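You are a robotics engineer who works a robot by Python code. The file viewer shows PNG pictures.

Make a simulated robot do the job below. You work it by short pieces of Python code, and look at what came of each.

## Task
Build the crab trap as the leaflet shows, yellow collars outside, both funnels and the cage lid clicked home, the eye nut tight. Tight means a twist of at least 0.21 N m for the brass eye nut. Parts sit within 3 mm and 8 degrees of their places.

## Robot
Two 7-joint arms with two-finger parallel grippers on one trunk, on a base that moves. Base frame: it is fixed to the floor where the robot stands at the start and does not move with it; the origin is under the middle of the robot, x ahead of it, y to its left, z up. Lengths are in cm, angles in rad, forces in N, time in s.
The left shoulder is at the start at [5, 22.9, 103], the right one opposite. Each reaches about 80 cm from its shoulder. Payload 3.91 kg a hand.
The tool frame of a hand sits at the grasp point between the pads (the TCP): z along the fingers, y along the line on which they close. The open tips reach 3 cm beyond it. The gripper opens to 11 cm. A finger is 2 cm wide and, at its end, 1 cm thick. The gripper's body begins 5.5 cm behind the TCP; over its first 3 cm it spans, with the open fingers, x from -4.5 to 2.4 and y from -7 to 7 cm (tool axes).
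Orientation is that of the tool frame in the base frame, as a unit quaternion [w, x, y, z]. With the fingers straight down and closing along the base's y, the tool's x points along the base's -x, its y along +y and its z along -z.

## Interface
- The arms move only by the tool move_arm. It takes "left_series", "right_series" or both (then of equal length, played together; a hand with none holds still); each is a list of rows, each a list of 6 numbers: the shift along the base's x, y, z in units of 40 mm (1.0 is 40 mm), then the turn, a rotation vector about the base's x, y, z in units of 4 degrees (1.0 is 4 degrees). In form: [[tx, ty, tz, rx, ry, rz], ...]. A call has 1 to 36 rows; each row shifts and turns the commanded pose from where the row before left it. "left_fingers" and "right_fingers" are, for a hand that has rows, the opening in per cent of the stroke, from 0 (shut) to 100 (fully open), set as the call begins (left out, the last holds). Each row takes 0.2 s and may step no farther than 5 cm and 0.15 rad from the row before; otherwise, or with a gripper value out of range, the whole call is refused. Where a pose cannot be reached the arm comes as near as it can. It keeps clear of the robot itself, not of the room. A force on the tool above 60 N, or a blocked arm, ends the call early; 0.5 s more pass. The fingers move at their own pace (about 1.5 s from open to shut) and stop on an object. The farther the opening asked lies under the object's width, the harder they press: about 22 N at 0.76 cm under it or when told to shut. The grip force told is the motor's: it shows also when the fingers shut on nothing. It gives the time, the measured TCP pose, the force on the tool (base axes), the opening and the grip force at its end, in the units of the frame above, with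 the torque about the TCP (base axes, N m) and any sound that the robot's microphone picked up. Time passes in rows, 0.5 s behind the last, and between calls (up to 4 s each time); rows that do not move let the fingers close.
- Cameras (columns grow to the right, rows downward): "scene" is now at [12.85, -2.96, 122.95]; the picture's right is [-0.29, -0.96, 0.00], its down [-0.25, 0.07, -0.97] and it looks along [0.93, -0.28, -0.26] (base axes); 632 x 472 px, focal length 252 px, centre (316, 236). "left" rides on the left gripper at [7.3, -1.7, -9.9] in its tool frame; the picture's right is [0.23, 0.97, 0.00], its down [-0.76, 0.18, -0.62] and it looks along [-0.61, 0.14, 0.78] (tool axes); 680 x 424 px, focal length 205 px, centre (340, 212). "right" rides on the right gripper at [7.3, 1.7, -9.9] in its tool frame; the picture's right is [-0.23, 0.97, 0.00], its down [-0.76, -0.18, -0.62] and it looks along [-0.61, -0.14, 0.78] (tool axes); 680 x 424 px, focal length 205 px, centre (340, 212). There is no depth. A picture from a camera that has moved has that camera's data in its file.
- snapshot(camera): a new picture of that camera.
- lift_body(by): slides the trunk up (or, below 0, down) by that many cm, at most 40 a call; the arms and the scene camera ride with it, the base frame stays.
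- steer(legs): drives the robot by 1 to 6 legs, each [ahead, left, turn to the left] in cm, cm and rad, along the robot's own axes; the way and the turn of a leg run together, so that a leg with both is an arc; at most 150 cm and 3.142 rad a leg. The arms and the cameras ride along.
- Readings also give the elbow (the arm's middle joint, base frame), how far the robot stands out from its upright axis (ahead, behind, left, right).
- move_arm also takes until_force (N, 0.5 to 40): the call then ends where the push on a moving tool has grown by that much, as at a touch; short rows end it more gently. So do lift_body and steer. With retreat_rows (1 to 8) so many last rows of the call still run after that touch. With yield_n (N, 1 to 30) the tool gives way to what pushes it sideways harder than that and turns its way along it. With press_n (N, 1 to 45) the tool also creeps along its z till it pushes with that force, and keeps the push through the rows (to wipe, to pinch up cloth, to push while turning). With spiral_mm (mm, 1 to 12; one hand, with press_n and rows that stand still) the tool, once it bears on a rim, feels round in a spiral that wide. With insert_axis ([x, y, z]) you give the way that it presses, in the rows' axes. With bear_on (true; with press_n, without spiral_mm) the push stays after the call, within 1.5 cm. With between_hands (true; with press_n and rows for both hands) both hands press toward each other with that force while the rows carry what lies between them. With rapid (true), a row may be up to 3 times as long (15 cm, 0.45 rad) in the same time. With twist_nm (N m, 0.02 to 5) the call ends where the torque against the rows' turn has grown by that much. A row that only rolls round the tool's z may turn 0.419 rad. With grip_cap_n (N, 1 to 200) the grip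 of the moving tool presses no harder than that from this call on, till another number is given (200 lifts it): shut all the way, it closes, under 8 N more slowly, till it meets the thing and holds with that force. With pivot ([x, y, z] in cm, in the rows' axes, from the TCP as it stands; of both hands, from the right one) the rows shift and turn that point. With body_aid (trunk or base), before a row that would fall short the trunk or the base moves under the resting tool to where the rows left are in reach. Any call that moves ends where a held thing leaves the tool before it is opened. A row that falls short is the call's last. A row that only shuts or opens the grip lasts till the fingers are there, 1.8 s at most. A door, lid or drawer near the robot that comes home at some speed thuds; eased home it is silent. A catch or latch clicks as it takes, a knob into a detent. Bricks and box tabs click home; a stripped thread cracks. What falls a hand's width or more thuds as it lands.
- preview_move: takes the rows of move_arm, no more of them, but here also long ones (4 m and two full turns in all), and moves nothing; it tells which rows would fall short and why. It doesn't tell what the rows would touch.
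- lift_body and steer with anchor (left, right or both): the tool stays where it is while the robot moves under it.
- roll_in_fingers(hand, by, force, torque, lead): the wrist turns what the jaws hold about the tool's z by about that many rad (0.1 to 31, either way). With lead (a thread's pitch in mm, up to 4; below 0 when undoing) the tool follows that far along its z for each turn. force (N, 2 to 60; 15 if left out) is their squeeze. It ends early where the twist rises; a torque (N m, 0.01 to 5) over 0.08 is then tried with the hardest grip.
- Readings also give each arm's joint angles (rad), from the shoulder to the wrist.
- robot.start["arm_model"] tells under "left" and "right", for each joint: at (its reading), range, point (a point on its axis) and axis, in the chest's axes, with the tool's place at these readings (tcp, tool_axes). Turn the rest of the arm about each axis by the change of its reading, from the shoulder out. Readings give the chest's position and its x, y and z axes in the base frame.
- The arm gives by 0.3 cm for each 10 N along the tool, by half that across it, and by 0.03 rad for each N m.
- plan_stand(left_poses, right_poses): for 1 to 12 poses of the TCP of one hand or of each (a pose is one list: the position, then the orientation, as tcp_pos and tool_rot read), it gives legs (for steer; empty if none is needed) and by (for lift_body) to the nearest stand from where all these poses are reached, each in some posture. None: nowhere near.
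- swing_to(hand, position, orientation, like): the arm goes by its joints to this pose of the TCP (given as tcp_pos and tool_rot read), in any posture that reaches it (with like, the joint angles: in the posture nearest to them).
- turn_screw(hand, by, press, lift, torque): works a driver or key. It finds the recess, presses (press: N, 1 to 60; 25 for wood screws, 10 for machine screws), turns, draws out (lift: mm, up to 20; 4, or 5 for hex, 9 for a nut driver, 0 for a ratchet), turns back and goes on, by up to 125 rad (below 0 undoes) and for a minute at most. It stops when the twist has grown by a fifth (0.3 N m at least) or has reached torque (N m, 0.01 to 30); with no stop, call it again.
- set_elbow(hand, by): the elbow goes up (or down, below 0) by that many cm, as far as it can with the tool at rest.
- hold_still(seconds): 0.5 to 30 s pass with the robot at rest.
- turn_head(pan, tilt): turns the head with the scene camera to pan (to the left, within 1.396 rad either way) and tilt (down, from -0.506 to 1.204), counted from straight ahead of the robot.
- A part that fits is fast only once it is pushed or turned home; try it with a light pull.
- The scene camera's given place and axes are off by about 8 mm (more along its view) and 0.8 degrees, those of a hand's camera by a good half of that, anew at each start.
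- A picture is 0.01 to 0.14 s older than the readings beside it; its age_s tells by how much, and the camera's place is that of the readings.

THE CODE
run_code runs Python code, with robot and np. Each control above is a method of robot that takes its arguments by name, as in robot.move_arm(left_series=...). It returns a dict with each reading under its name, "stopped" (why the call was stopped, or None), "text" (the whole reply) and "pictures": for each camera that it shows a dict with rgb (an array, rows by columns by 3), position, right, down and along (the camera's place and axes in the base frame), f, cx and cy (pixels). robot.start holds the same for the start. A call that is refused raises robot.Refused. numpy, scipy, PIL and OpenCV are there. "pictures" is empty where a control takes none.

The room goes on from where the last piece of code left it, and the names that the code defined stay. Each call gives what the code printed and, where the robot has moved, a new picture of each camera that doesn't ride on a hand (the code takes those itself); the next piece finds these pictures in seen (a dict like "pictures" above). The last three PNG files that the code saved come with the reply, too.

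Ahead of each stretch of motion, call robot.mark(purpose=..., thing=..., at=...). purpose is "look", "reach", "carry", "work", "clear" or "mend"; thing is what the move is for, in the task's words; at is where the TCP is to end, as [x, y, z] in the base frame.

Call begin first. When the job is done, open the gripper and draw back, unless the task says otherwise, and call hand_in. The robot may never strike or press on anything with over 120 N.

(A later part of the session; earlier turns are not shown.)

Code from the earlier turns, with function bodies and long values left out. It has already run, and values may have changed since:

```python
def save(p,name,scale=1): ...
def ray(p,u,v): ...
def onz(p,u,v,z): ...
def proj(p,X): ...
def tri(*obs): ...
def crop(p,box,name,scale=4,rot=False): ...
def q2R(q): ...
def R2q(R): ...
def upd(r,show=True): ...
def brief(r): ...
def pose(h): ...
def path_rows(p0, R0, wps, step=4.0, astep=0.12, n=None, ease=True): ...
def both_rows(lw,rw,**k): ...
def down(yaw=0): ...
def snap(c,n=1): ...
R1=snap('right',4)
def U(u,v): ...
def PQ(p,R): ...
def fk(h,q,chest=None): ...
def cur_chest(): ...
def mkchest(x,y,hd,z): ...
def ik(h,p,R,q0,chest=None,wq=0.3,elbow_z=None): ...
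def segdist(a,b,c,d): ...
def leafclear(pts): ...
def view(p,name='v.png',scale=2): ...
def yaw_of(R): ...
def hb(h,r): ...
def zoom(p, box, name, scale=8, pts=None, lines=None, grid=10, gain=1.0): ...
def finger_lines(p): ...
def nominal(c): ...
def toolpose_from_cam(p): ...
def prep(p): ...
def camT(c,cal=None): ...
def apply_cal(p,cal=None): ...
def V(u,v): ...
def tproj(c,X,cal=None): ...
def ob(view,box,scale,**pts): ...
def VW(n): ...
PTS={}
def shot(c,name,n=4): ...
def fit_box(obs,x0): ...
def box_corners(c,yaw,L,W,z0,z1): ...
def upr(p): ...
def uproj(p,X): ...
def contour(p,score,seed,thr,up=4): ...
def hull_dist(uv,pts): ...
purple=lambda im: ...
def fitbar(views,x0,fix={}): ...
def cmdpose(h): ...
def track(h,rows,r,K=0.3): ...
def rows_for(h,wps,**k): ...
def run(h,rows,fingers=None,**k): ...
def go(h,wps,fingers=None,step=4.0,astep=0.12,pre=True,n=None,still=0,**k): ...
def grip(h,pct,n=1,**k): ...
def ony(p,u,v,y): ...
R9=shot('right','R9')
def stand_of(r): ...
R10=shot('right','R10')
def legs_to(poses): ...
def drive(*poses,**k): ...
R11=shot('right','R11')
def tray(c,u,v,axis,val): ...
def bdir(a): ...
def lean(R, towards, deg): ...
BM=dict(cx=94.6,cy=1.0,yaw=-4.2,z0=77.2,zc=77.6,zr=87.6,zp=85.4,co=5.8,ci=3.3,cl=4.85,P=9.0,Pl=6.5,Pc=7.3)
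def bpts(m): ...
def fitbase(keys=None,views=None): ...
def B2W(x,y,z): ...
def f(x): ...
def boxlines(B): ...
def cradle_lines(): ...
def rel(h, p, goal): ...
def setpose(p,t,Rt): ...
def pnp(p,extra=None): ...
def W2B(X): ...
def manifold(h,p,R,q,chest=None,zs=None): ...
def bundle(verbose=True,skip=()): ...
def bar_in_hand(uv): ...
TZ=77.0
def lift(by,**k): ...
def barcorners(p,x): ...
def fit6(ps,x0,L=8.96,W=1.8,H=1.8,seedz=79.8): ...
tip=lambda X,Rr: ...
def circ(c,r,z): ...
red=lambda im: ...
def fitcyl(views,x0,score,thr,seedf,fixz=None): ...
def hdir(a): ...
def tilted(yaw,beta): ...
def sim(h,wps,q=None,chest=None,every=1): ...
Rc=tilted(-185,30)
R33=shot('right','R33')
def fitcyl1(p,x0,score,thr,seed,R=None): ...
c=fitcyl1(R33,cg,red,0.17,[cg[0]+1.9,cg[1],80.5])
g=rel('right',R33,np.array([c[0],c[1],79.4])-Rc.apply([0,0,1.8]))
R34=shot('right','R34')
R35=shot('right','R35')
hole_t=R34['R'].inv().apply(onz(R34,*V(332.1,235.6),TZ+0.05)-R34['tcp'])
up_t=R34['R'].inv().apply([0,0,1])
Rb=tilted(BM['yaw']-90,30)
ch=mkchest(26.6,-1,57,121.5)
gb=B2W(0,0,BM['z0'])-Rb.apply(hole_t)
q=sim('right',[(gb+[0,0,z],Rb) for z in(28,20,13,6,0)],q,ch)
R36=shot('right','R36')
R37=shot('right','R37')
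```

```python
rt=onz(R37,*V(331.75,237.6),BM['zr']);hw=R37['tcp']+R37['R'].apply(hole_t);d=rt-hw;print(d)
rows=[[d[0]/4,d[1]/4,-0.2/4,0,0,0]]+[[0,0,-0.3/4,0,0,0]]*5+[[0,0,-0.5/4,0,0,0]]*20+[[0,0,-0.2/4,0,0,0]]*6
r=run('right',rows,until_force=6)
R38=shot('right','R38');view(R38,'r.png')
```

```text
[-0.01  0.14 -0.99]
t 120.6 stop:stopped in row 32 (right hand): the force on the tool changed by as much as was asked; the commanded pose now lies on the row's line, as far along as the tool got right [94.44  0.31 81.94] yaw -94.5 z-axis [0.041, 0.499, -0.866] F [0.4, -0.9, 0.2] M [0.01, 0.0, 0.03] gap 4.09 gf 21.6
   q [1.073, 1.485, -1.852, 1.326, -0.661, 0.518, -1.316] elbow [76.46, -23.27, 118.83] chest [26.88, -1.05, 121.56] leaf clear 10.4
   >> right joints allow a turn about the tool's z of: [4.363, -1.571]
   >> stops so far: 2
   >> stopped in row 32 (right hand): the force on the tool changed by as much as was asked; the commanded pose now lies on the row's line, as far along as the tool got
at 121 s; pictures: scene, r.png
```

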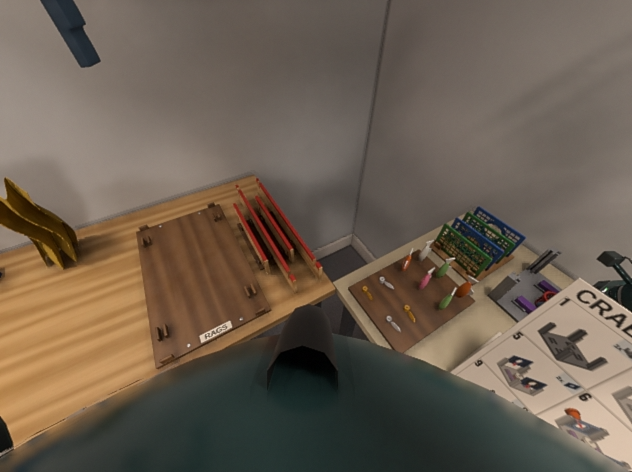

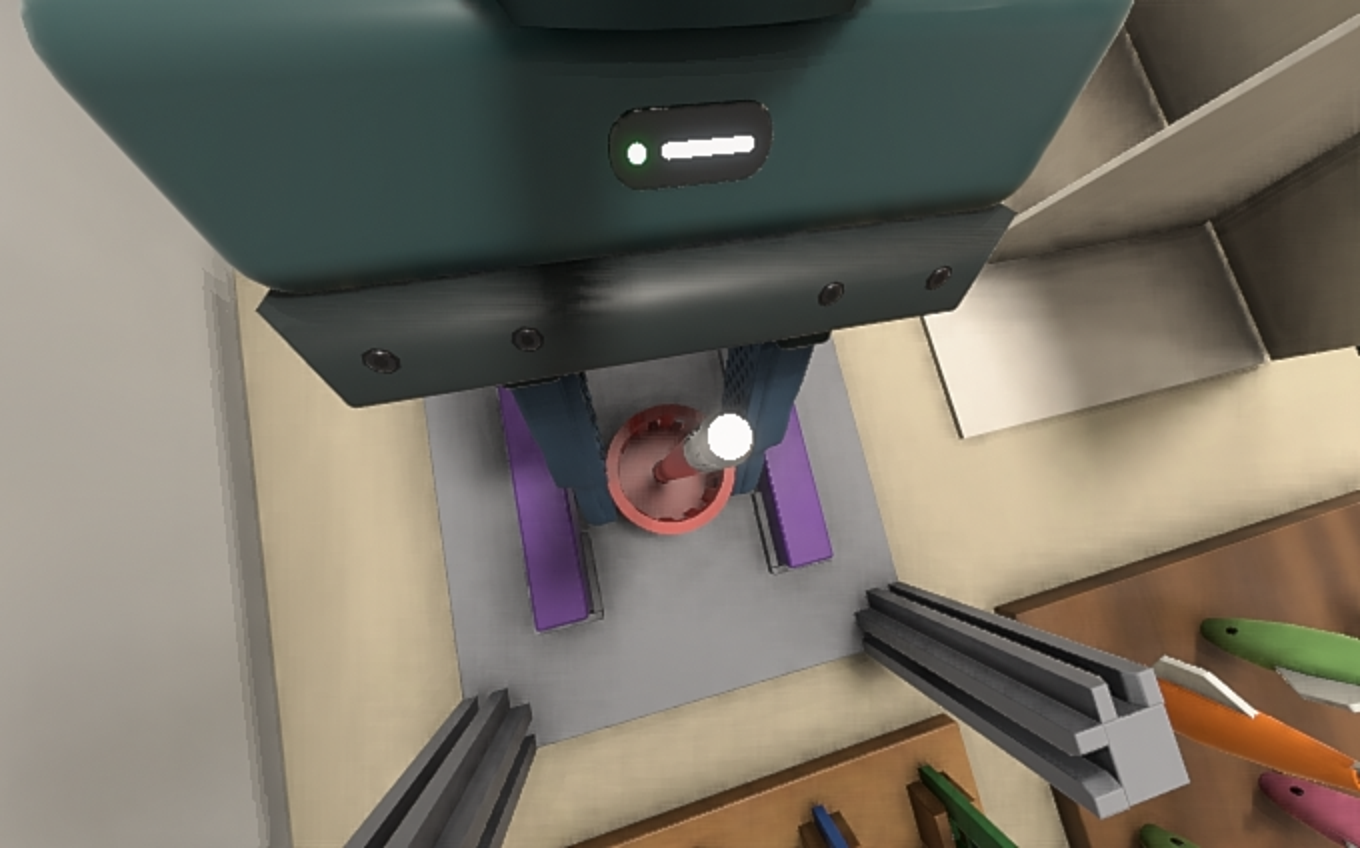

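```python
robot.mark(purpose='clear',thing='bait cage',at=[94,0,96])
r=grip('right',45)
r=go('right',[(cmdpose('right')[0]+[0,-1,13],None)],step=3.5)
R39=shot('right','R39')
print('sill',tri((R9,*U(226,515)),(R10,*U(276,432)))[0],tri((R9,*U(360,488)),(R10,*U(389,424)))[0],tri((R9,*U(262,531)),(R10,*U(304,449)))[0])
print('wall foot',onz(R9,*U(430,590),TZ),onz(R11,*U(460,660),TZ))
disc=PTS['disc'];print(disc,[np.linalg.norm(onz(R9,*V(235+u/16,280+v/16),78.1)-disc) for u,v in[(172,410),(548,300),(400,172),(320,562)]])
for yw in(-235,-250,-270):
    Rd=tilted(yw,32);gd=disc-[0,0,1.0]-Rd.apply([-0.9,0,3]);print(yw,gd)
    sim('right',[([94,-8,103],tilted(-140,20)),([94,-20,102],tilted(-190,20)),(gd-Rd.apply([0,0,16]),Rd),(gd-Rd.apply([0,0,8]),Rd),(gd,Rd)])
```

```text
t 121.1 stop:None right [94.44  0.31 81.94] yaw -94.5 z-axis [0.041, 0.499, -0.866] F [0.1, -0.3, -0.5] M [0.02, 0.02, 0.01] gap 4.96 gf 0.1
   q [1.073, 1.485, -1.85, 1.326, -0.661, 0.518, -1.316] elbow [76.46, -23.27, 118.83] chest [26.89, -1.06, 121.57] leaf clear 10.4
   >> right joints allow a turn about the tool's z of: [4.363, -1.571]
   >> stops so far: 2
t 122.7 stop:None right [94.33 -0.75 94.91] yaw -94.6 z-axis [0.042, 0.496, -0.867] F [-0.9, 0.9, 0.0] M [-0.02, 0.02, -0.04] gap 4.96 gf 0.0
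   q [1.206, 1.738, -1.6, 1.564, -1.054, 0.815, -0.939] elbow [73.07, -28.86, 122.4] chest [26.88, -1.06, 121.57] leaf clear 15.4
   >> right joints allow a turn about the tool's z of: [4.014, -2.094]
   >> stops so far: 2
sill [109.4  -45.23 102.26] [103.92 -46.78  98.3 ] [108.43 -44.13 100.89]
wall foot [108.4  -48.11  77.  ] [110.45   2.38  77.  ]
[100.29 -40.99  78.13] [np.float64(2.503858438527678), np.float64(2.508010873576474), np.float64(2.5337609586757313), np.float64(2.514874114000848)]
-235 [ 99.82 -40.31  80.15]
  sim [ 94  -8 103] err 0.01 0.0 [ 1.13  1.97 -1.32  1.83 -1.51  1.03  0.18] elbow [ 68.25 -33.19 126.4 ] wrist [ 89.03 -12.18 120.85] clear 18.7
  sim [ 94 -20 102] err 0.00 0.0 [ 1.09  2.14 -1.42  1.85 -1.69  1.04  0.98] elbow [ 64.18 -35.48 128.77] wrist [ 87.6  -18.88 119.86] clear 17.7
  sim [ 94.96 -33.37  93.72] err 0.00 0.0 [ 1.09  2.05 -1.76  1.62 -2.03  0.98  1.83] elbow [ 66.33 -34.53 126.95] wrist [ 89.18 -25.12 109.83] clear 13.3
  sim [ 97.39 -36.84  86.93] err 0.00 0.0 [ 1.09  1.86 -2.    1.33 -1.94  0.72  1.82] elbow [ 70.37 -31.66 124.1 ] wrist [ 91.61 -28.59 103.05] clear 11.2
  sim [ 99.82 -40.31  80.15] err 0.02 0.0 [ 0.8   1.53 -2.18  0.91 -1.36  0.38  1.59] elbow [ 75.24 -25.49 118.8 ] wrist [ 94.03 -32.05  96.26] clear 9.8
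-250 [100.01 -40.21  80.15]
  sim [ 94  -8 103] err 0.01 0.0 [ 1.13  1.97 -1.32  1.83 -1.51  1.03  0.18] elbow [ 68.25 -33.19 126.4 ] wrist [ 89.03 -12.18 120.85] clear 18.7
  sim [ 94 -20 102] err 0.00 0.0 [ 1.09  2.14 -1.42  1.85 -1.69  1.04  0.98] elbow [ 64.18 -35.48 128.77] wrist [ 87.6  -18.88 119.86] clear 17.7
  sim [ 97.11 -32.25  93.72] err 0.00 0.0 [ 1.    1.9  -1.65  1.45 -1.9   1.13  1.98] elbow [ 69.92 -31.81 125.91] wrist [ 93.67 -22.79 109.83] clear 15.4
  sim [ 98.56 -36.23  86.93] err 0.00 0.0 [ 0.93  1.74 -1.86  1.19 -1.76  0.86  1.93] elbow [ 72.85 -29.03 123.13] wrist [ 95.11 -26.77 103.05] clear 12.9
  sim [100.01 -40.21  80.15] err 0.01 0.0 [ 0.61  1.46 -1.93  0.76 -1.26  0.6   1.67] elbow [ 75.64 -24.33 116.89] wrist [ 96.55 -30.74  96.26] clear 9.7
-270 [100.29 -40.16  80.15]
  sim [ 94  -8 103] err 0.01 0.0 [ 1.13  1.97 -1.32  1.83 -1.51  1.03  0.18] elbow [ 68.25 -33.19 126.4 ] wrist [ 89.03 -12.18 120.85] clear 18.7
  sim [ 94 -20 102] err 0.00 0.0 [ 1.09  2.14 -1.42  1.85 -1.69  1.04  0.98] elbow [ 64.18 -35.48 128.77] wrist [ 87.6  -18.88 119.86] clear 17.7
  sim [100.29 -31.69  93.72] err 0.00 0.0 [ 0.97  1.7  -1.55  1.09 -1.76  1.33  2.07] elbow [ 73.81 -27.81 122.66] wrist [100.29 -21.62 109.83] clear 16.4
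  sim [100.29 -35.93  86.93] err 0.00 0.0 [ 0.8   1.56 -1.71  0.86 -1.53  1.06  1.98] elbow [ 75.38 -25.4  119.88] wrist [100.29 -25.85 103.05] clear 13.5
  sim [100.29 -40.16  80.15] err 0.04 0.0 [ 0.41  1.24 -1.54  0.28 -1.19  0.95  1.65] elbow [ 75.32 -21.26 110.58] wrist [100.25 -30.08  96.27] clear 5.9
at 123 s; pictures: scene
```

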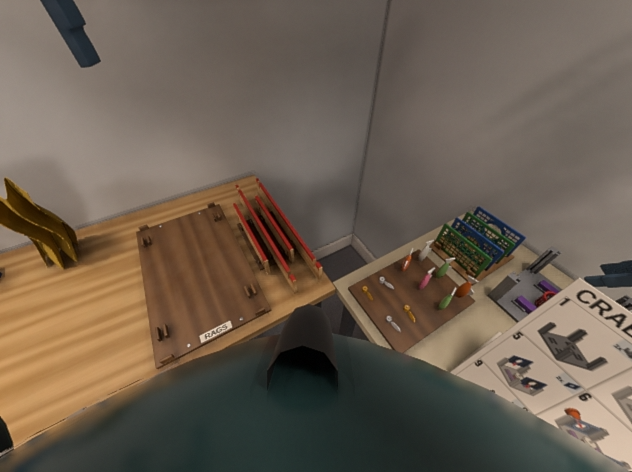

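```python
Rd=tilted(-245,32);gd=np.array([disc[0],disc[1],TZ+0.12])-Rd.apply([-0.9,0,3]);print(gd)
robot.mark(purpose='reach',thing='cage lid',at=list(map(float,gd)))
wps=[([95,-10,96],tilted(-150,25)),([95.5,-23,95],tilted(-205,28)),(gd-Rd.apply([0,0,13]),Rd),(gd-Rd.apply([0,0,6]),Rd)]
sim('right',wps+[(gd,Rd)])
r=go('right',wps,fingers=60,astep=0.13)
R40=shot('right','R40');view(R40,'r.png')
```

```text
[ 99.94 -40.24  80.14]
  sim [ 95 -10  96] err 0.01 0.0 [ 1.19  1.96 -1.61  1.83 -1.72  0.75  0.44] elbow [ 68.34 -33.34 125.13] wrist [ 88.06 -14.02 113.22] clear 14.6
  sim [ 95.5 -23.   95. ] err 0.00 0.0 [ 1.24  2.05 -1.73  1.8  -2.07  0.96  1.44] elbow [ 65.82 -35.17 125.32] wrist [ 87.42 -19.24 111.78] clear 13.2
  sim [ 97.03 -34.    91.17] err 0.00 0.0 [ 1.25  1.92 -1.89  1.43 -1.99  1.06  1.89] elbow [ 68.96 -32.98 123.75] wrist [ 92.78 -24.87 107.28] clear 13.0
  sim [ 98.6  -37.36  85.23] err 0.01 0.0 [ 1.2   1.74 -2.14  1.16 -1.81  0.78  1.86] elbow [ 72.41 -29.62 121.87] wrist [ 94.34 -28.23 101.35] clear 11.5
  sim [ 99.94 -40.24  80.14] err 0.02 0.0 [ 0.84  1.48 -2.22  0.82 -1.24  0.51  1.63] elbow [ 75.77 -24.35 117.76] wrist [ 95.67 -31.1   96.26] clear 10.0
t 127.8 stop:None right [ 98.71 -37.42  85.22] yaw 115.4 z-axis [0.232, -0.479, -0.847] F [-0.2, 0.3, 0.3] M [-0.04, 0.02, -0.01] gap 6.59 gf 0.1
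   q [0.99, 1.733, -1.993, 1.157, -1.756, 0.731, 1.866] elbow [72.85, -28.81, 122.53] chest [26.83, -0.96, 121.44] leaf clear 11.8
   >> right joints allow a turn about the tool's z of: [1.047, -4.887]
   >> stops so far: 2
at 128 s; pictures: scene, r.png
```

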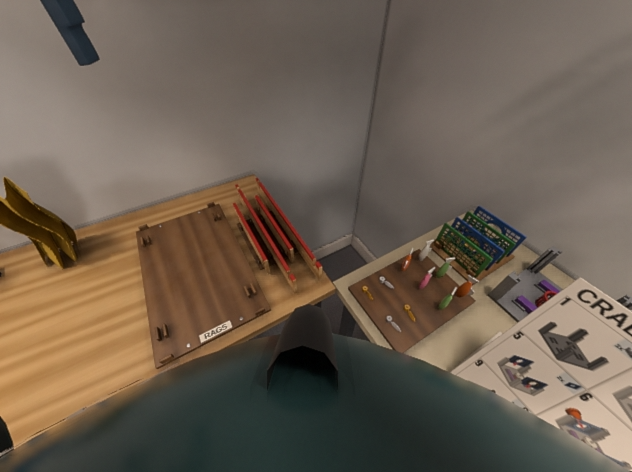

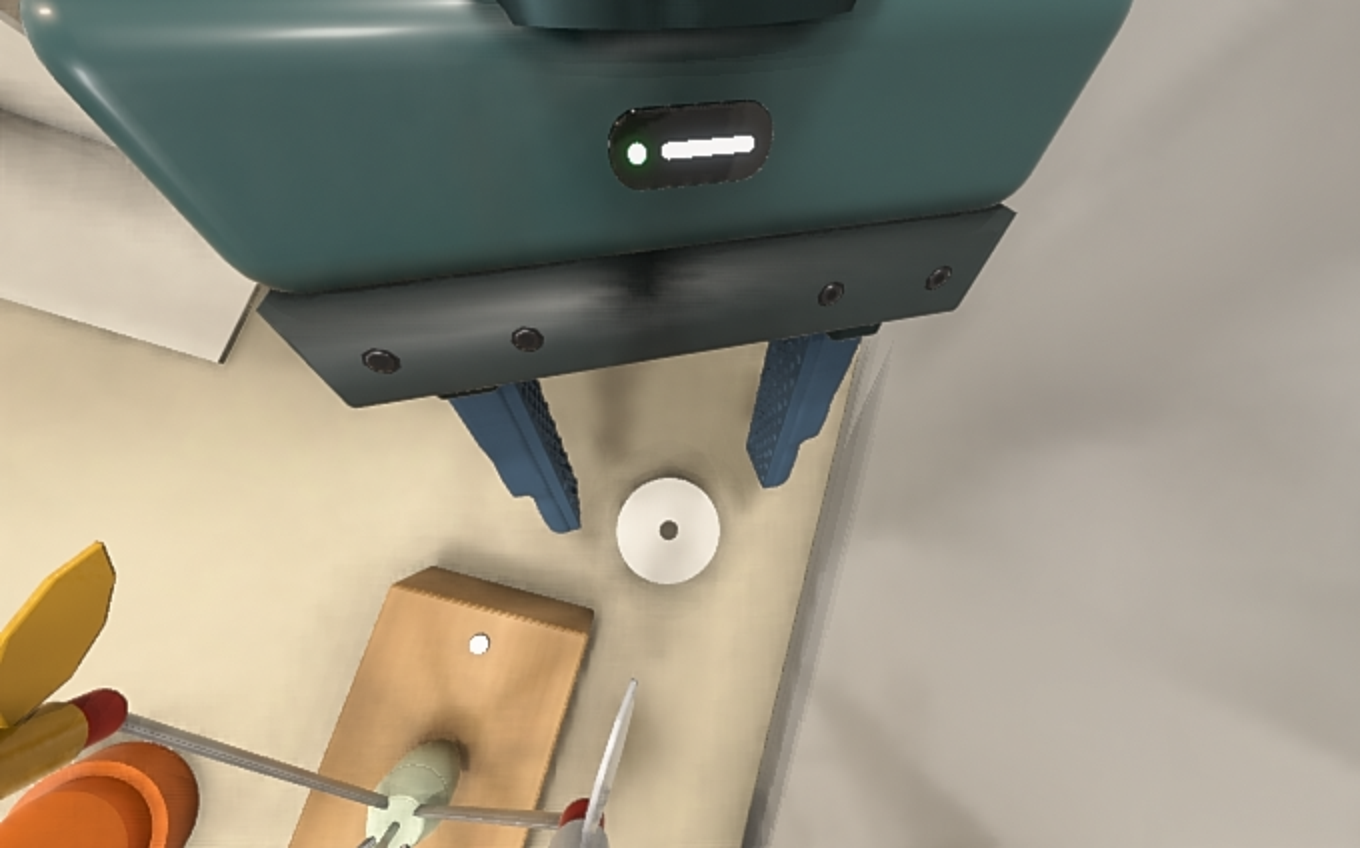

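```python
c=onz(R40,*U(668.5,530),78.13);print(c,R40['position'])
g=rel('right',R40,np.array([c[0],c[1],TZ+0.15])-Rd.apply([-0.85,0,3]))
r=go('right',[(g,Rd)],step=2)
r=grip('right',0,n=3)
R41=shot('right','R41')
robot.mark(purpose='carry',thing='cage lid',at=[94.4,1,84])
p=cmdpose('right')[0]
r=go('right',[(p+[0,0,1]-Rd.apply([0,0,1]),None),(p+[0,0,1]-Rd.apply([0,0,6]),None)],step=2)
R42=shot('right','R42');zoom(R41,(270,180,400,300),'a.png',8);zoom(R42,(270,180,400,300),'b.png',8)
```

```text
[100.18 -41.01  78.13] [ 97.62 -38.95  98.08]
t 129.3 stop:None right [ 99.97 -40.19  80.3 ] yaw 115.4 z-axis [0.232, -0.479, -0.847] F [1.6, -1.1, 0.1] M [-0.03, 0.01, 0.02] gap 6.59 gf 0.0
   q [0.833, 1.499, -2.196, 0.836, -1.271, 0.504, 1.641] elbow [75.48, -24.54, 117.73] chest [26.82, -0.96, 121.44] leaf clear 10.0
   >> right joints allow a turn about the tool's z of: [1.396, -4.538]
   >> stops so far: 2
t 130.4 stop:None right [ 99.97 -40.18  80.29] yaw 115.1 z-axis [0.229, -0.481, -0.846] F [0.5, 0.9, -0.7] M [0.04, 0.02, 0.02] gap 4.84 gf 22.0
   q [0.831, 1.497, -2.194, 0.834, -1.269, 0.508, 1.642] elbow [75.48, -24.35, 117.77] chest [26.83, -0.96, 121.44] leaf clear 10.0
   >> right joints allow a turn about the tool's z of: [1.396, -4.538]
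   >> stops so far: 2
t 131.9 stop:None right [ 98.54 -37.25  86.33] yaw 115.1 z-axis [0.229, -0.481, -0.846] F [0.5, -0.4, -0.2] M [-0.01, 0.0, -0.03] gap 4.84 gf 22.0
   q [0.981, 1.765, -1.941, 1.192, -1.778, 0.77, 1.864] elbow [72.13, -29.58, 123.04] chest [26.83, -0.96, 121.43] leaf clear 12.3
   >> right joints allow a turn about the tool's z of: [1.047, -4.887]
   >> stops so far: 2
at 132 s; pictures: scene, a.png, b.png
```

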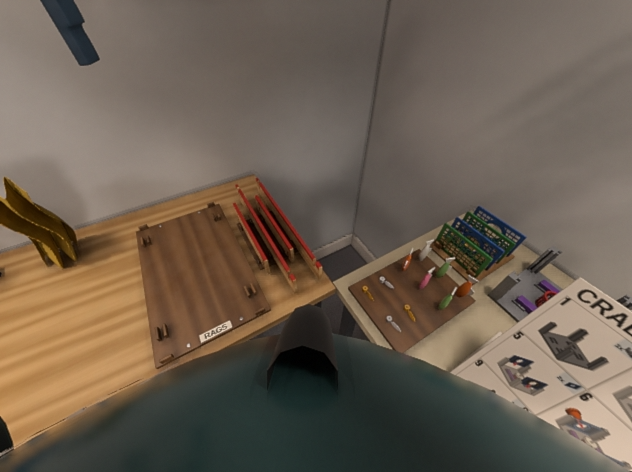

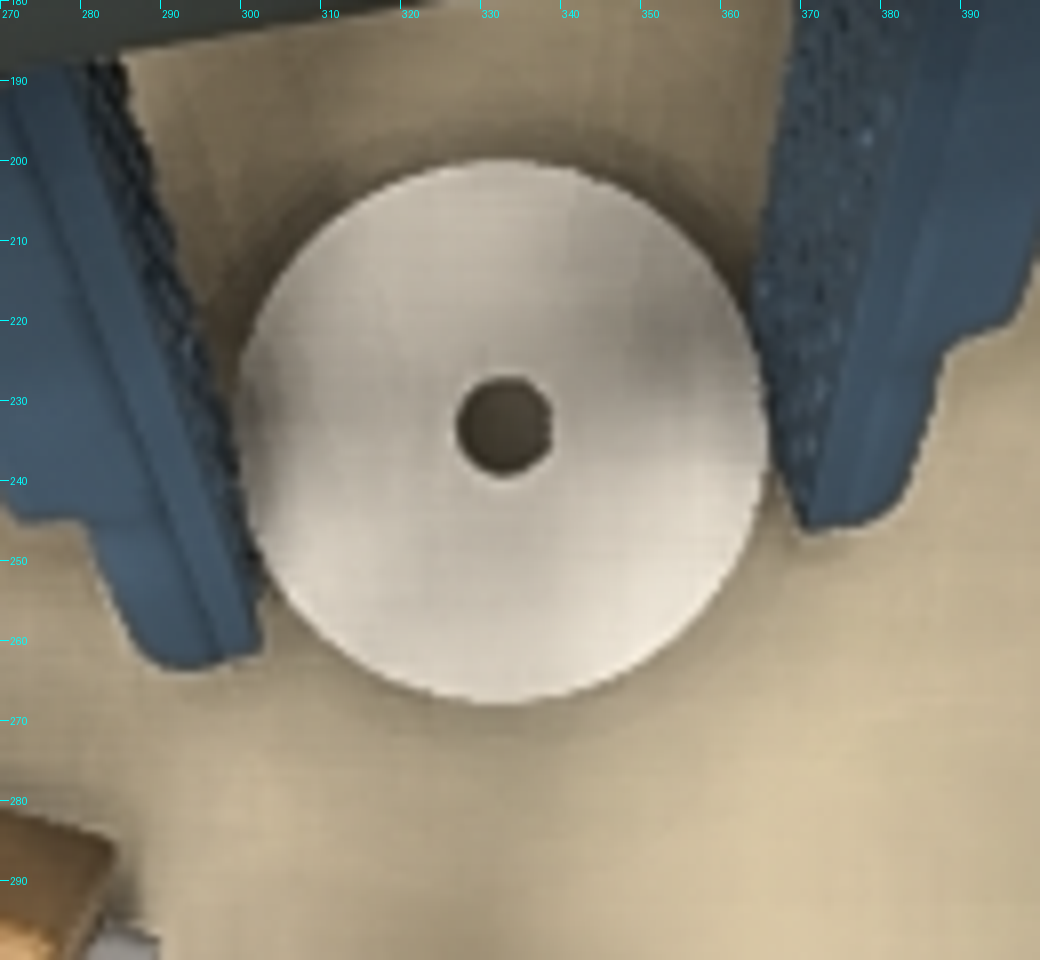

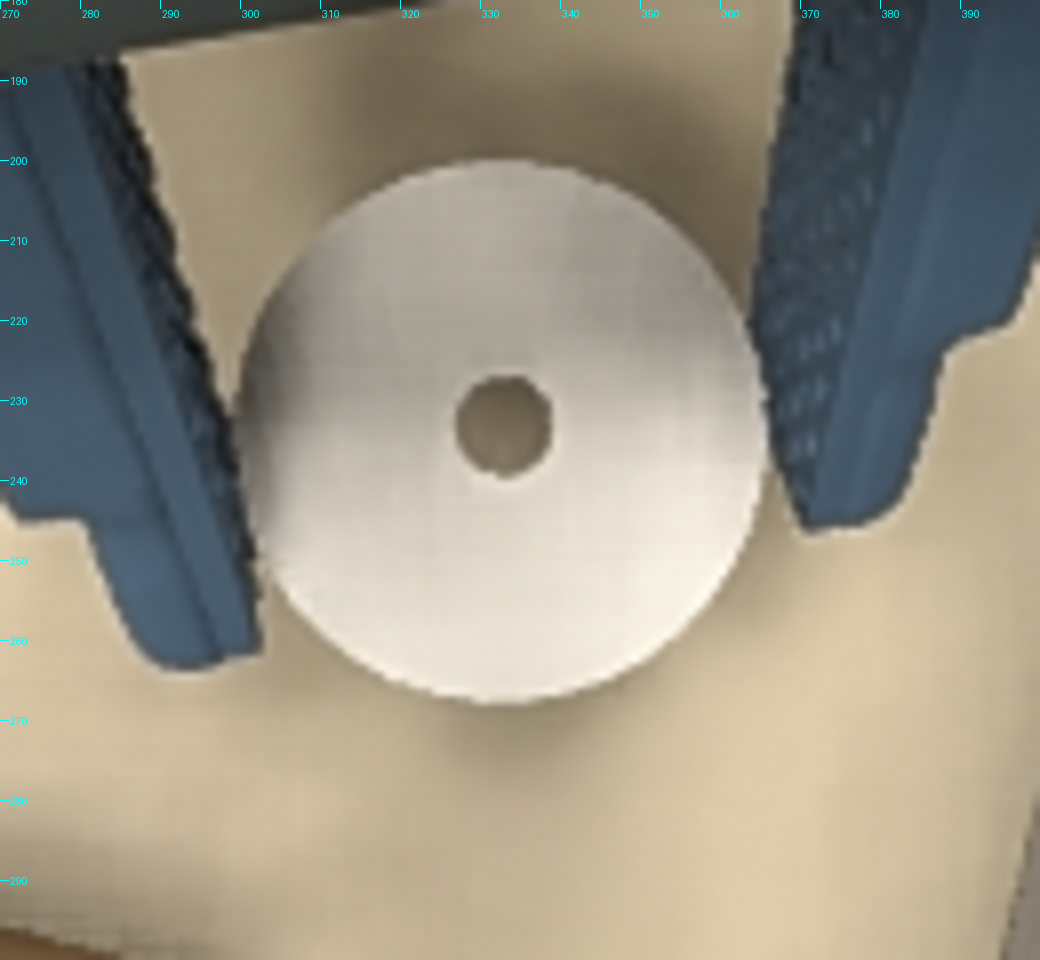

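```python
lid_t=R41['R'].inv().apply(onz(R41,*V(333.0,233.3),78.13)-R41['tcp']);lup_t=R41['R'].inv().apply([0,0,1]);print(lid_t,lup_t)
beta=np.degrees(np.arctan2(lup_t[0],-lup_t[2]))
Rl=tilted(BM['yaw']-270,beta);gl=B2W(0,0,BM['zr']+1.1+0.7)-Rl.apply(lid_t);print(gl)
wps=[(cmdpose('right')[0]-Rd.apply([0,0,9]),None),([95,-12,96],tilted(-262,beta)),(gl+[0,0,1.5],Rl),(gl,Rl)]
sim('right',[(w[0],w[1] or Rd) for w in wps]+[(gl-[0,0,9.5],Rl)])
print(robot.preview_move(right_series=rows_for('right',wps+[(gl-[0,0,10],Rl)]))['text'])
```

```text
[-0.34  0.03  2.23] [ 0.53 -0.   -0.85]
[94.57  2.04 93.43]
  sim [ 96.57 -32.93  93.97] err 0.00 0.0 [ 0.98  1.95 -1.66  1.5  -1.92  1.06  1.92] elbow [ 68.82 -32.46 126.74] wrist [ 92.31 -23.81 110.08] clear 15.1
  sim [ 95 -12  96] err 0.00 0.0 [ 1.17  1.56 -1.47  1.55 -1.93  1.7   2.43] elbow [ 75.76 -24.64 120.75] wrist [ 93.6   -2.03 112.11] clear 15.3
  sim [94.57  2.04 94.93] err 0.00 0.0 [ 1.25  1.14 -1.44  1.22 -1.88  1.88  2.69] elbow [ 79.28 -12.65 117.  ] wrist [ 95.31  12.08 111.05] clear 13.5
  sim [94.57  2.04 93.43] err 0.00 0.0 [ 1.22  1.13 -1.44  1.2  -1.88  1.85  2.7 ] elbow [ 79.23 -12.35 116.49] wrist [ 95.31  12.08 109.54] clear 12.9
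  sim [94.57  2.04 83.93] err 0.00 0.0 [ 1.06  0.99 -1.48  0.99 -1.88  1.64  2.67] elbow [ 78.48  -9.45 112.57] wrist [ 95.31  12.08 100.05] clear 8.4
every row is in reach
at 132 s; pictures: scene
```

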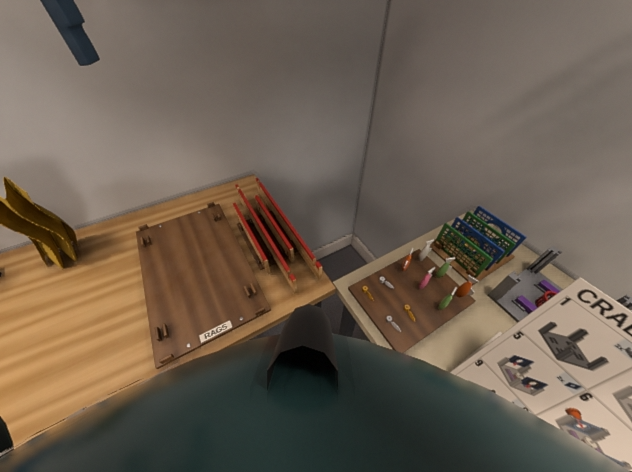

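```python
r=go('right',wps,step=3.3)
R43=shot('right','R43');view(R43,'r.png');zoom(R43,(313,213,353,253),'a.png',20,pts=[B2W(0,0,BM['zr'])])
```

```text
t 135.5 stop:None right [94.55  2.04 93.31] yaw 85.9 z-axis [-0.044, -0.528, -0.848] F [-0.3, 1.1, -0.2] M [0.01, 0.03, 0.01] gap 4.84 gf 22.0
   q [1.152, 1.121, -1.335, 1.194, -1.923, 1.878, 2.681] elbow [78.95, -12.38, 115.75] chest [26.96, -1.13, 121.43] leaf clear 12.2
   >> right joints allow a turn about the tool's z of: [0.349, -5.585]
   >> stops so far: 2
at 136 s; pictures: scene, r.png, a.png
```

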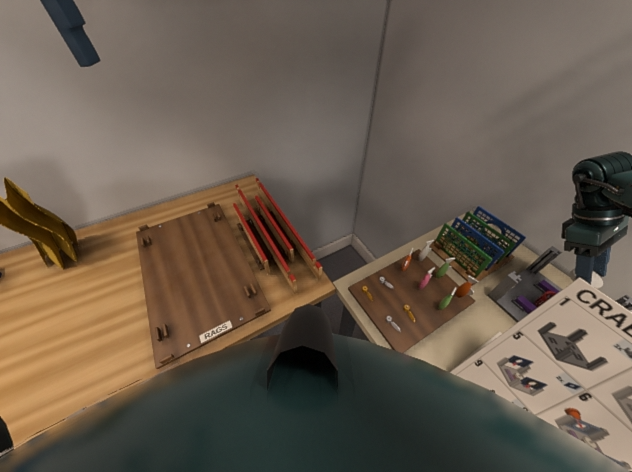

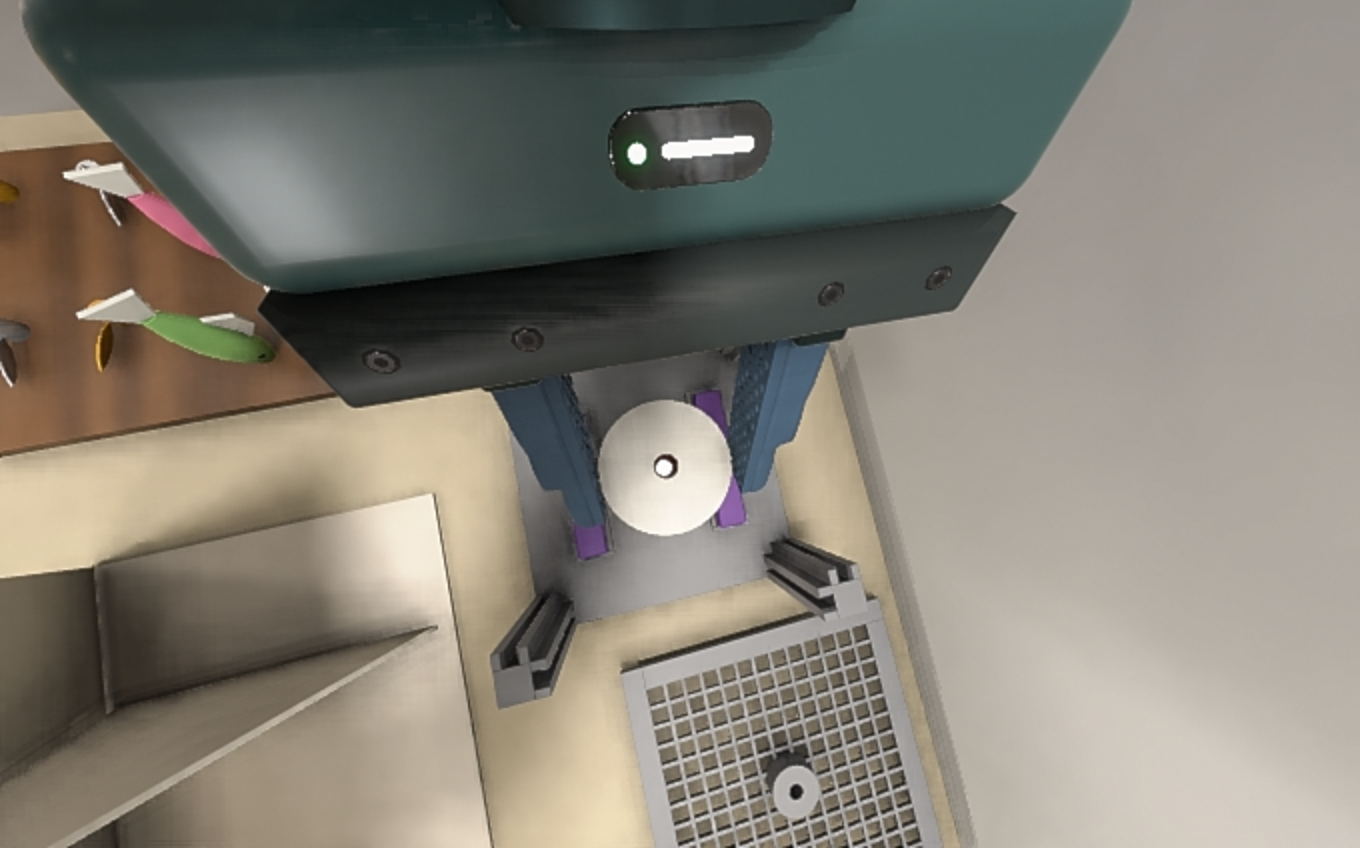

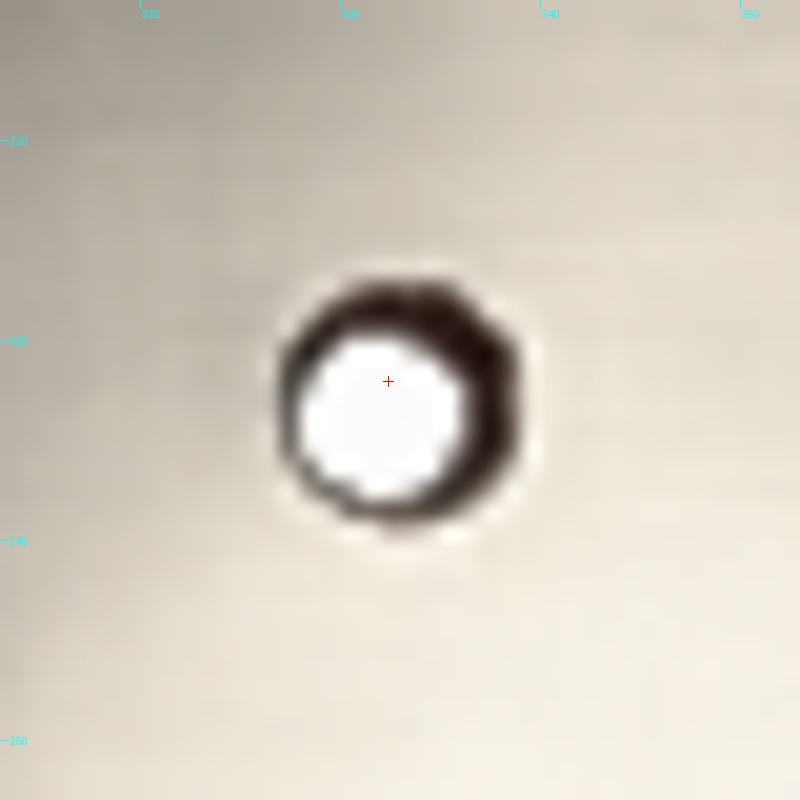

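```python
rt=onz(R43,*V(332.0,233.8),BM['zr']);hw=R43['tcp']+R43['R'].apply(tray('right',333.0,233.0,2,lid_t[2]));d=rt-hw;print(d,hw)
rows=[[d[0]/4,d[1]/4,-0.3/4,0,0,0]]+[[0,0,-0.3/4,0,0,0]]*6+[[0,0,-0.5/4,0,0,0]]*12+[[0,0,-0.15/4,0,0,0]]*11
r=run('right',rows,until_force=6)
R44=shot('right','R44');zoom(R44,(230,170,440,320),'a.png',6)
print('lid top z',(R44['tcp']+R44['R'].apply(lid_t)))
```

```text
[ 0.06 -0.05 -1.77] [94.35  1.08 91.34]
t 141.7 stop:stopped in row 28 (right hand): the force on the tool changed by as much as was asked; the commanded pose now lies on the row's line, as far along as the tool got right [94.68  2.06 84.46] yaw 86.0 z-axis [-0.041, -0.528, -0.848] F [-0.5, 0.3, 0.8] M [-0.04, 0.01, 0.01] gap 4.84 gf 21.8
   q [1.012, 0.998, -1.365, 0.997, -1.943, 1.679, 2.656] elbow [78.32, -9.66, 111.92] chest [26.94, -1.1, 121.42] leaf clear 8.0
   >> right joints allow a turn about the tool's z of: [0.349, -5.585]
   >> stops so far: 2
   >> stopped in row 28 (right hand): the force on the tool changed by as much as was asked; the commanded pose now lies on the row's line, as far along as the tool got
lid top z [94.61  1.14 82.34]
at 142 s; pictures: scene, a.png
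```

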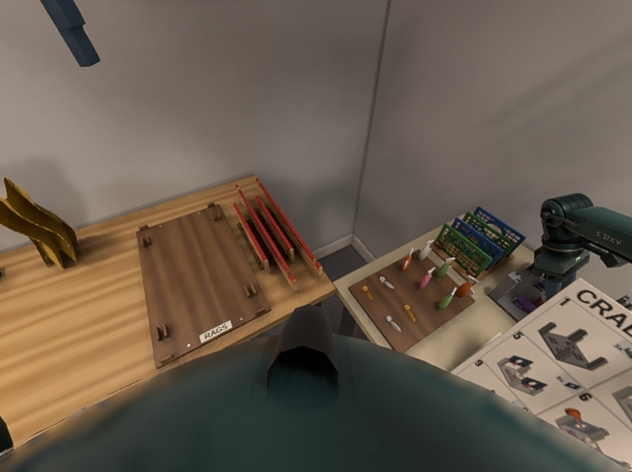

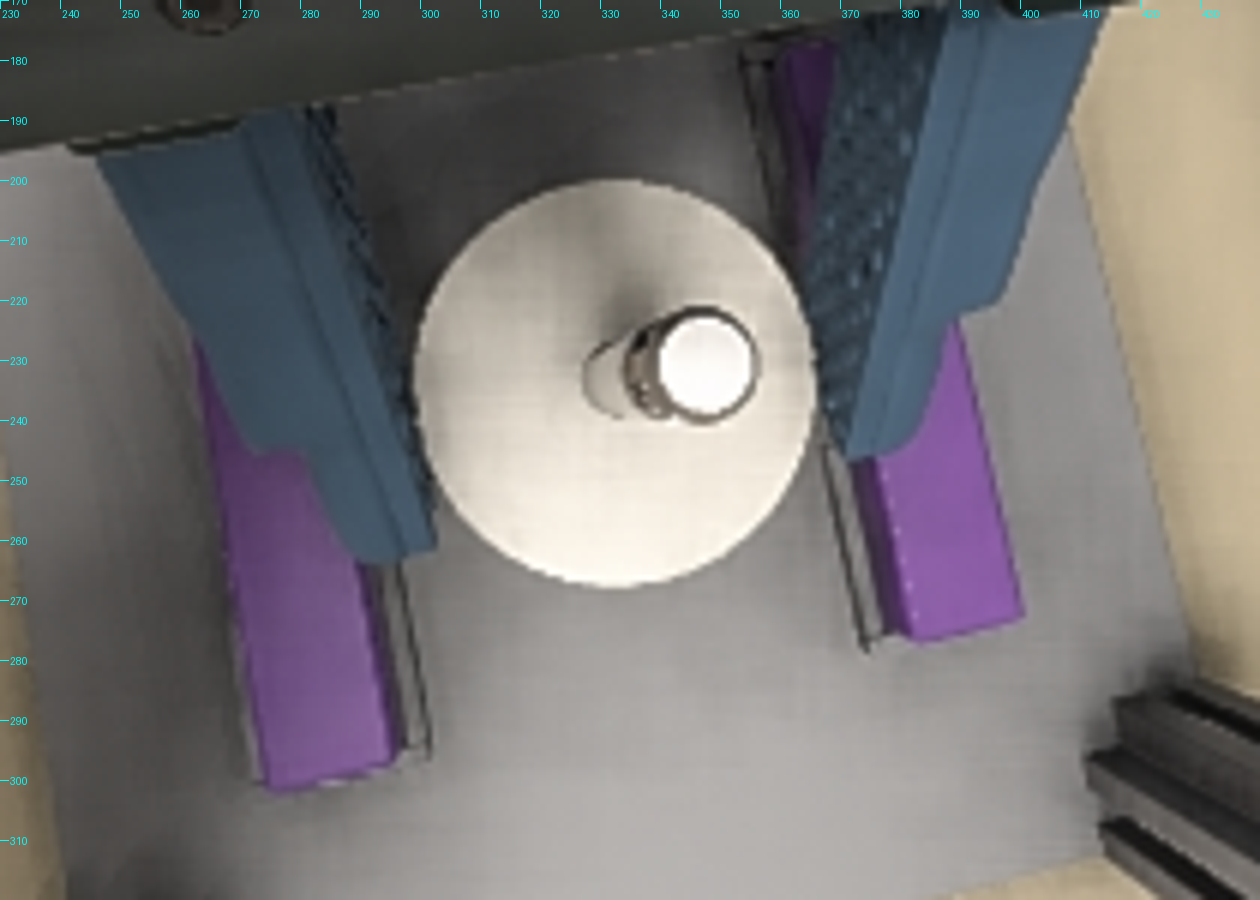

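```python
robot.mark(purpose='work',thing='cage lid',at=[94.7,2.0,84.1])
r=run('right',[[0,0,-0.1/4,0,0,0]]*12,until_force=22)
R45=shot('right','R45');zoom(R45,(230,170,440,320),'a.png',6)
print('lid top z',(R45['tcp']+R45['R'].apply(lid_t)))
```

```text
t 144.3 stop:None right [94.62  2.17 84.11] yaw 85.8 z-axis [-0.041, -0.534, -0.844] F [-2.0, -2.5, 18.8] M [-0.25, 0.11, 0.03] gap 4.88 gf 21.9
   q [1.007, 0.981, -1.367, 0.965, -1.948, 1.676, 2.649] elbow [78.04, -9.4, 111.36] chest [26.59, -1.04, 121.46] leaf clear 7.5
   >> right joints allow a turn about the tool's z of: [0.349, -5.585]
   >> heard: snap
   >> stops so far: 2
lid top z [94.38  1.15 82.06]
at 144 s; pictures: scene, a.png
```

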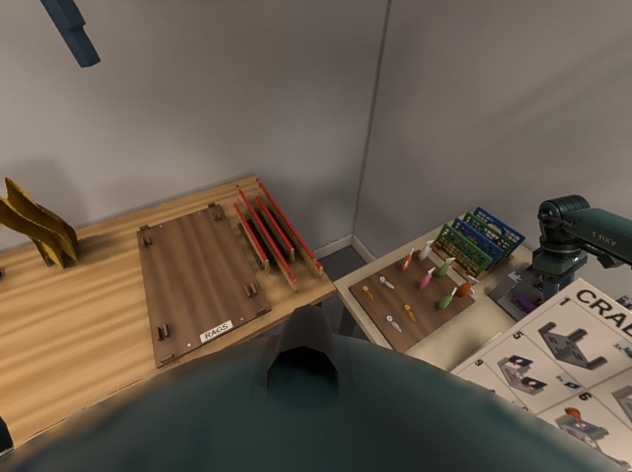

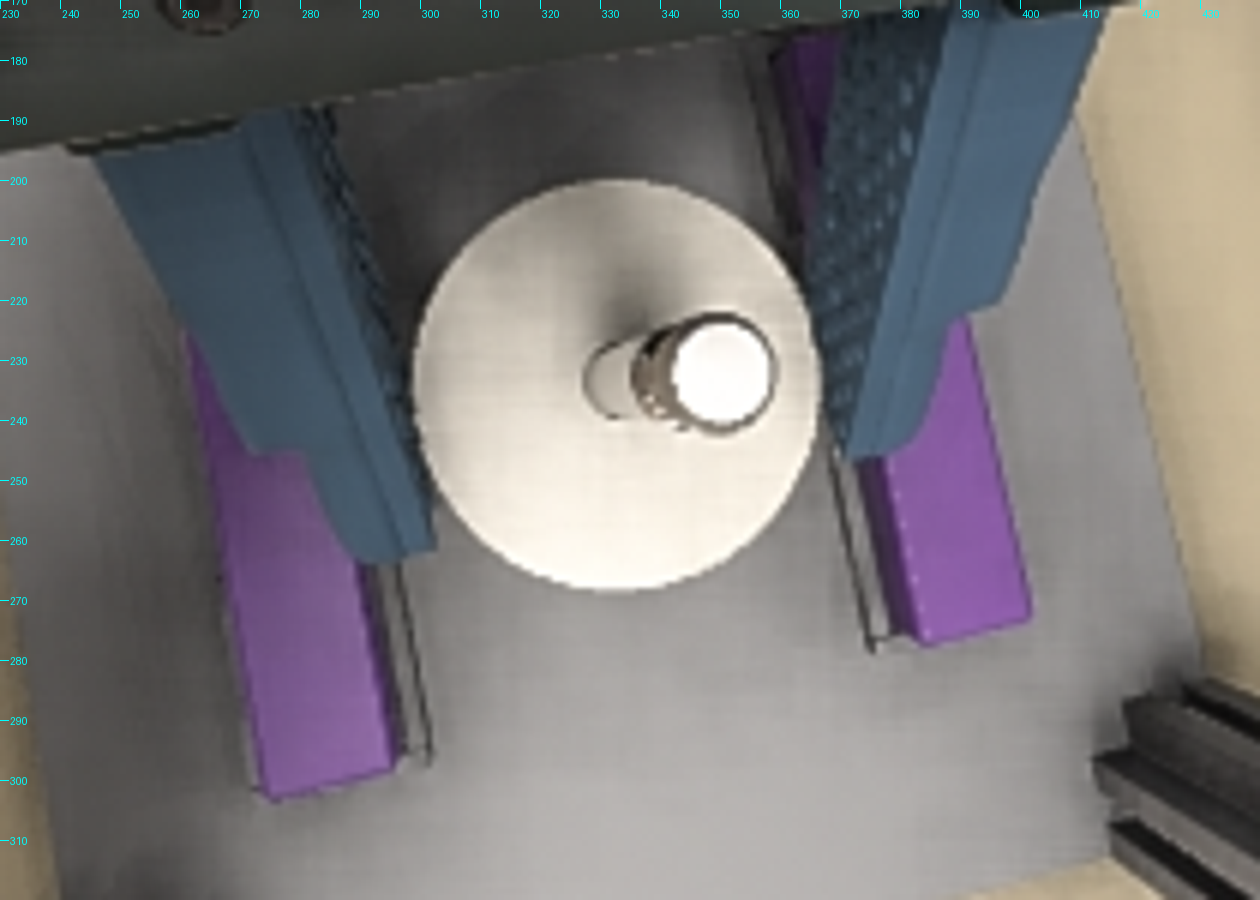

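```python
robot.mark(purpose='clear',thing='cage lid',at=[94.5,4,98])
r=run('right',[[0,0,0.4/4,0,0,0],[0,0,0.35/4,0,0,0]])
r=grip('right',56)
r=go('right',[(cmdpose('right')[0]+[0,0.5,10],None),(cmdpose('right')[0]+[0,2,14],None)],step=3.5)
R46=shot('right','R46')
zoom(R36,(255,270,395,415),'a.png',8,gain=1.3)
zoom(R1,(50,240,170,320),'b.png',11,gain=1.2)
zoom(R46,(220,170,470,380),'c.png',5)
```

```text
t 144.8 stop:None right [94.64  2.15 84.12] yaw 85.9 z-axis [-0.043, -0.529, -0.847] F [-1.9, -0.6, 4.7] M [-0.05, 0.07, -0.02] gap 4.87 gf 22.1
   q [1.009, 0.988, -1.365, 0.977, -1.944, 1.676, 2.649] elbow [78.33, -9.52, 111.8] chest [26.71, -1.0, 121.44] leaf clear 7.7
   >> right joints allow a turn about the tool's z of: [0.349, -5.585]
   >> stops so far: 2
t 146.2 stop:None right [94.62  2.16 84.14] yaw 86.0 z-axis [-0.042, -0.531, -0.846] F [-0.3, -0.4, 0.0] M [-0.02, 0.0, 0.01] gap 6.13 gf 0.0
   q [1.009, 0.99, -1.365, 0.983, -1.943, 1.677, 2.653] elbow [78.01, -9.49, 111.61] chest [26.89, -1.06, 121.5] leaf clear 7.9
   >> right joints allow a turn about the tool's z of: [0.349, -5.585]
   >> stops so far: 2
t 147.8 stop:None right [94.73  4.05 97.96] yaw 86.0 z-axis [-0.041, -0.528, -0.848] F [0.1, 0.5, -0.4] M [-0.04, -0.03, -0.02] gap 6.13 gf 0.0
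   q [1.234, 1.089, -1.292, 1.183, -1.948, 1.998, 2.665] elbow [79.31, -10.97, 116.83] chest [26.89, -1.06, 121.5] leaf clear 13.3
   >> right joints allow a turn about the tool's z of: [0.349, -5.585]
   >> stops so far: 2
at 148 s; pictures: scene, a.png, b.png, c.png
```

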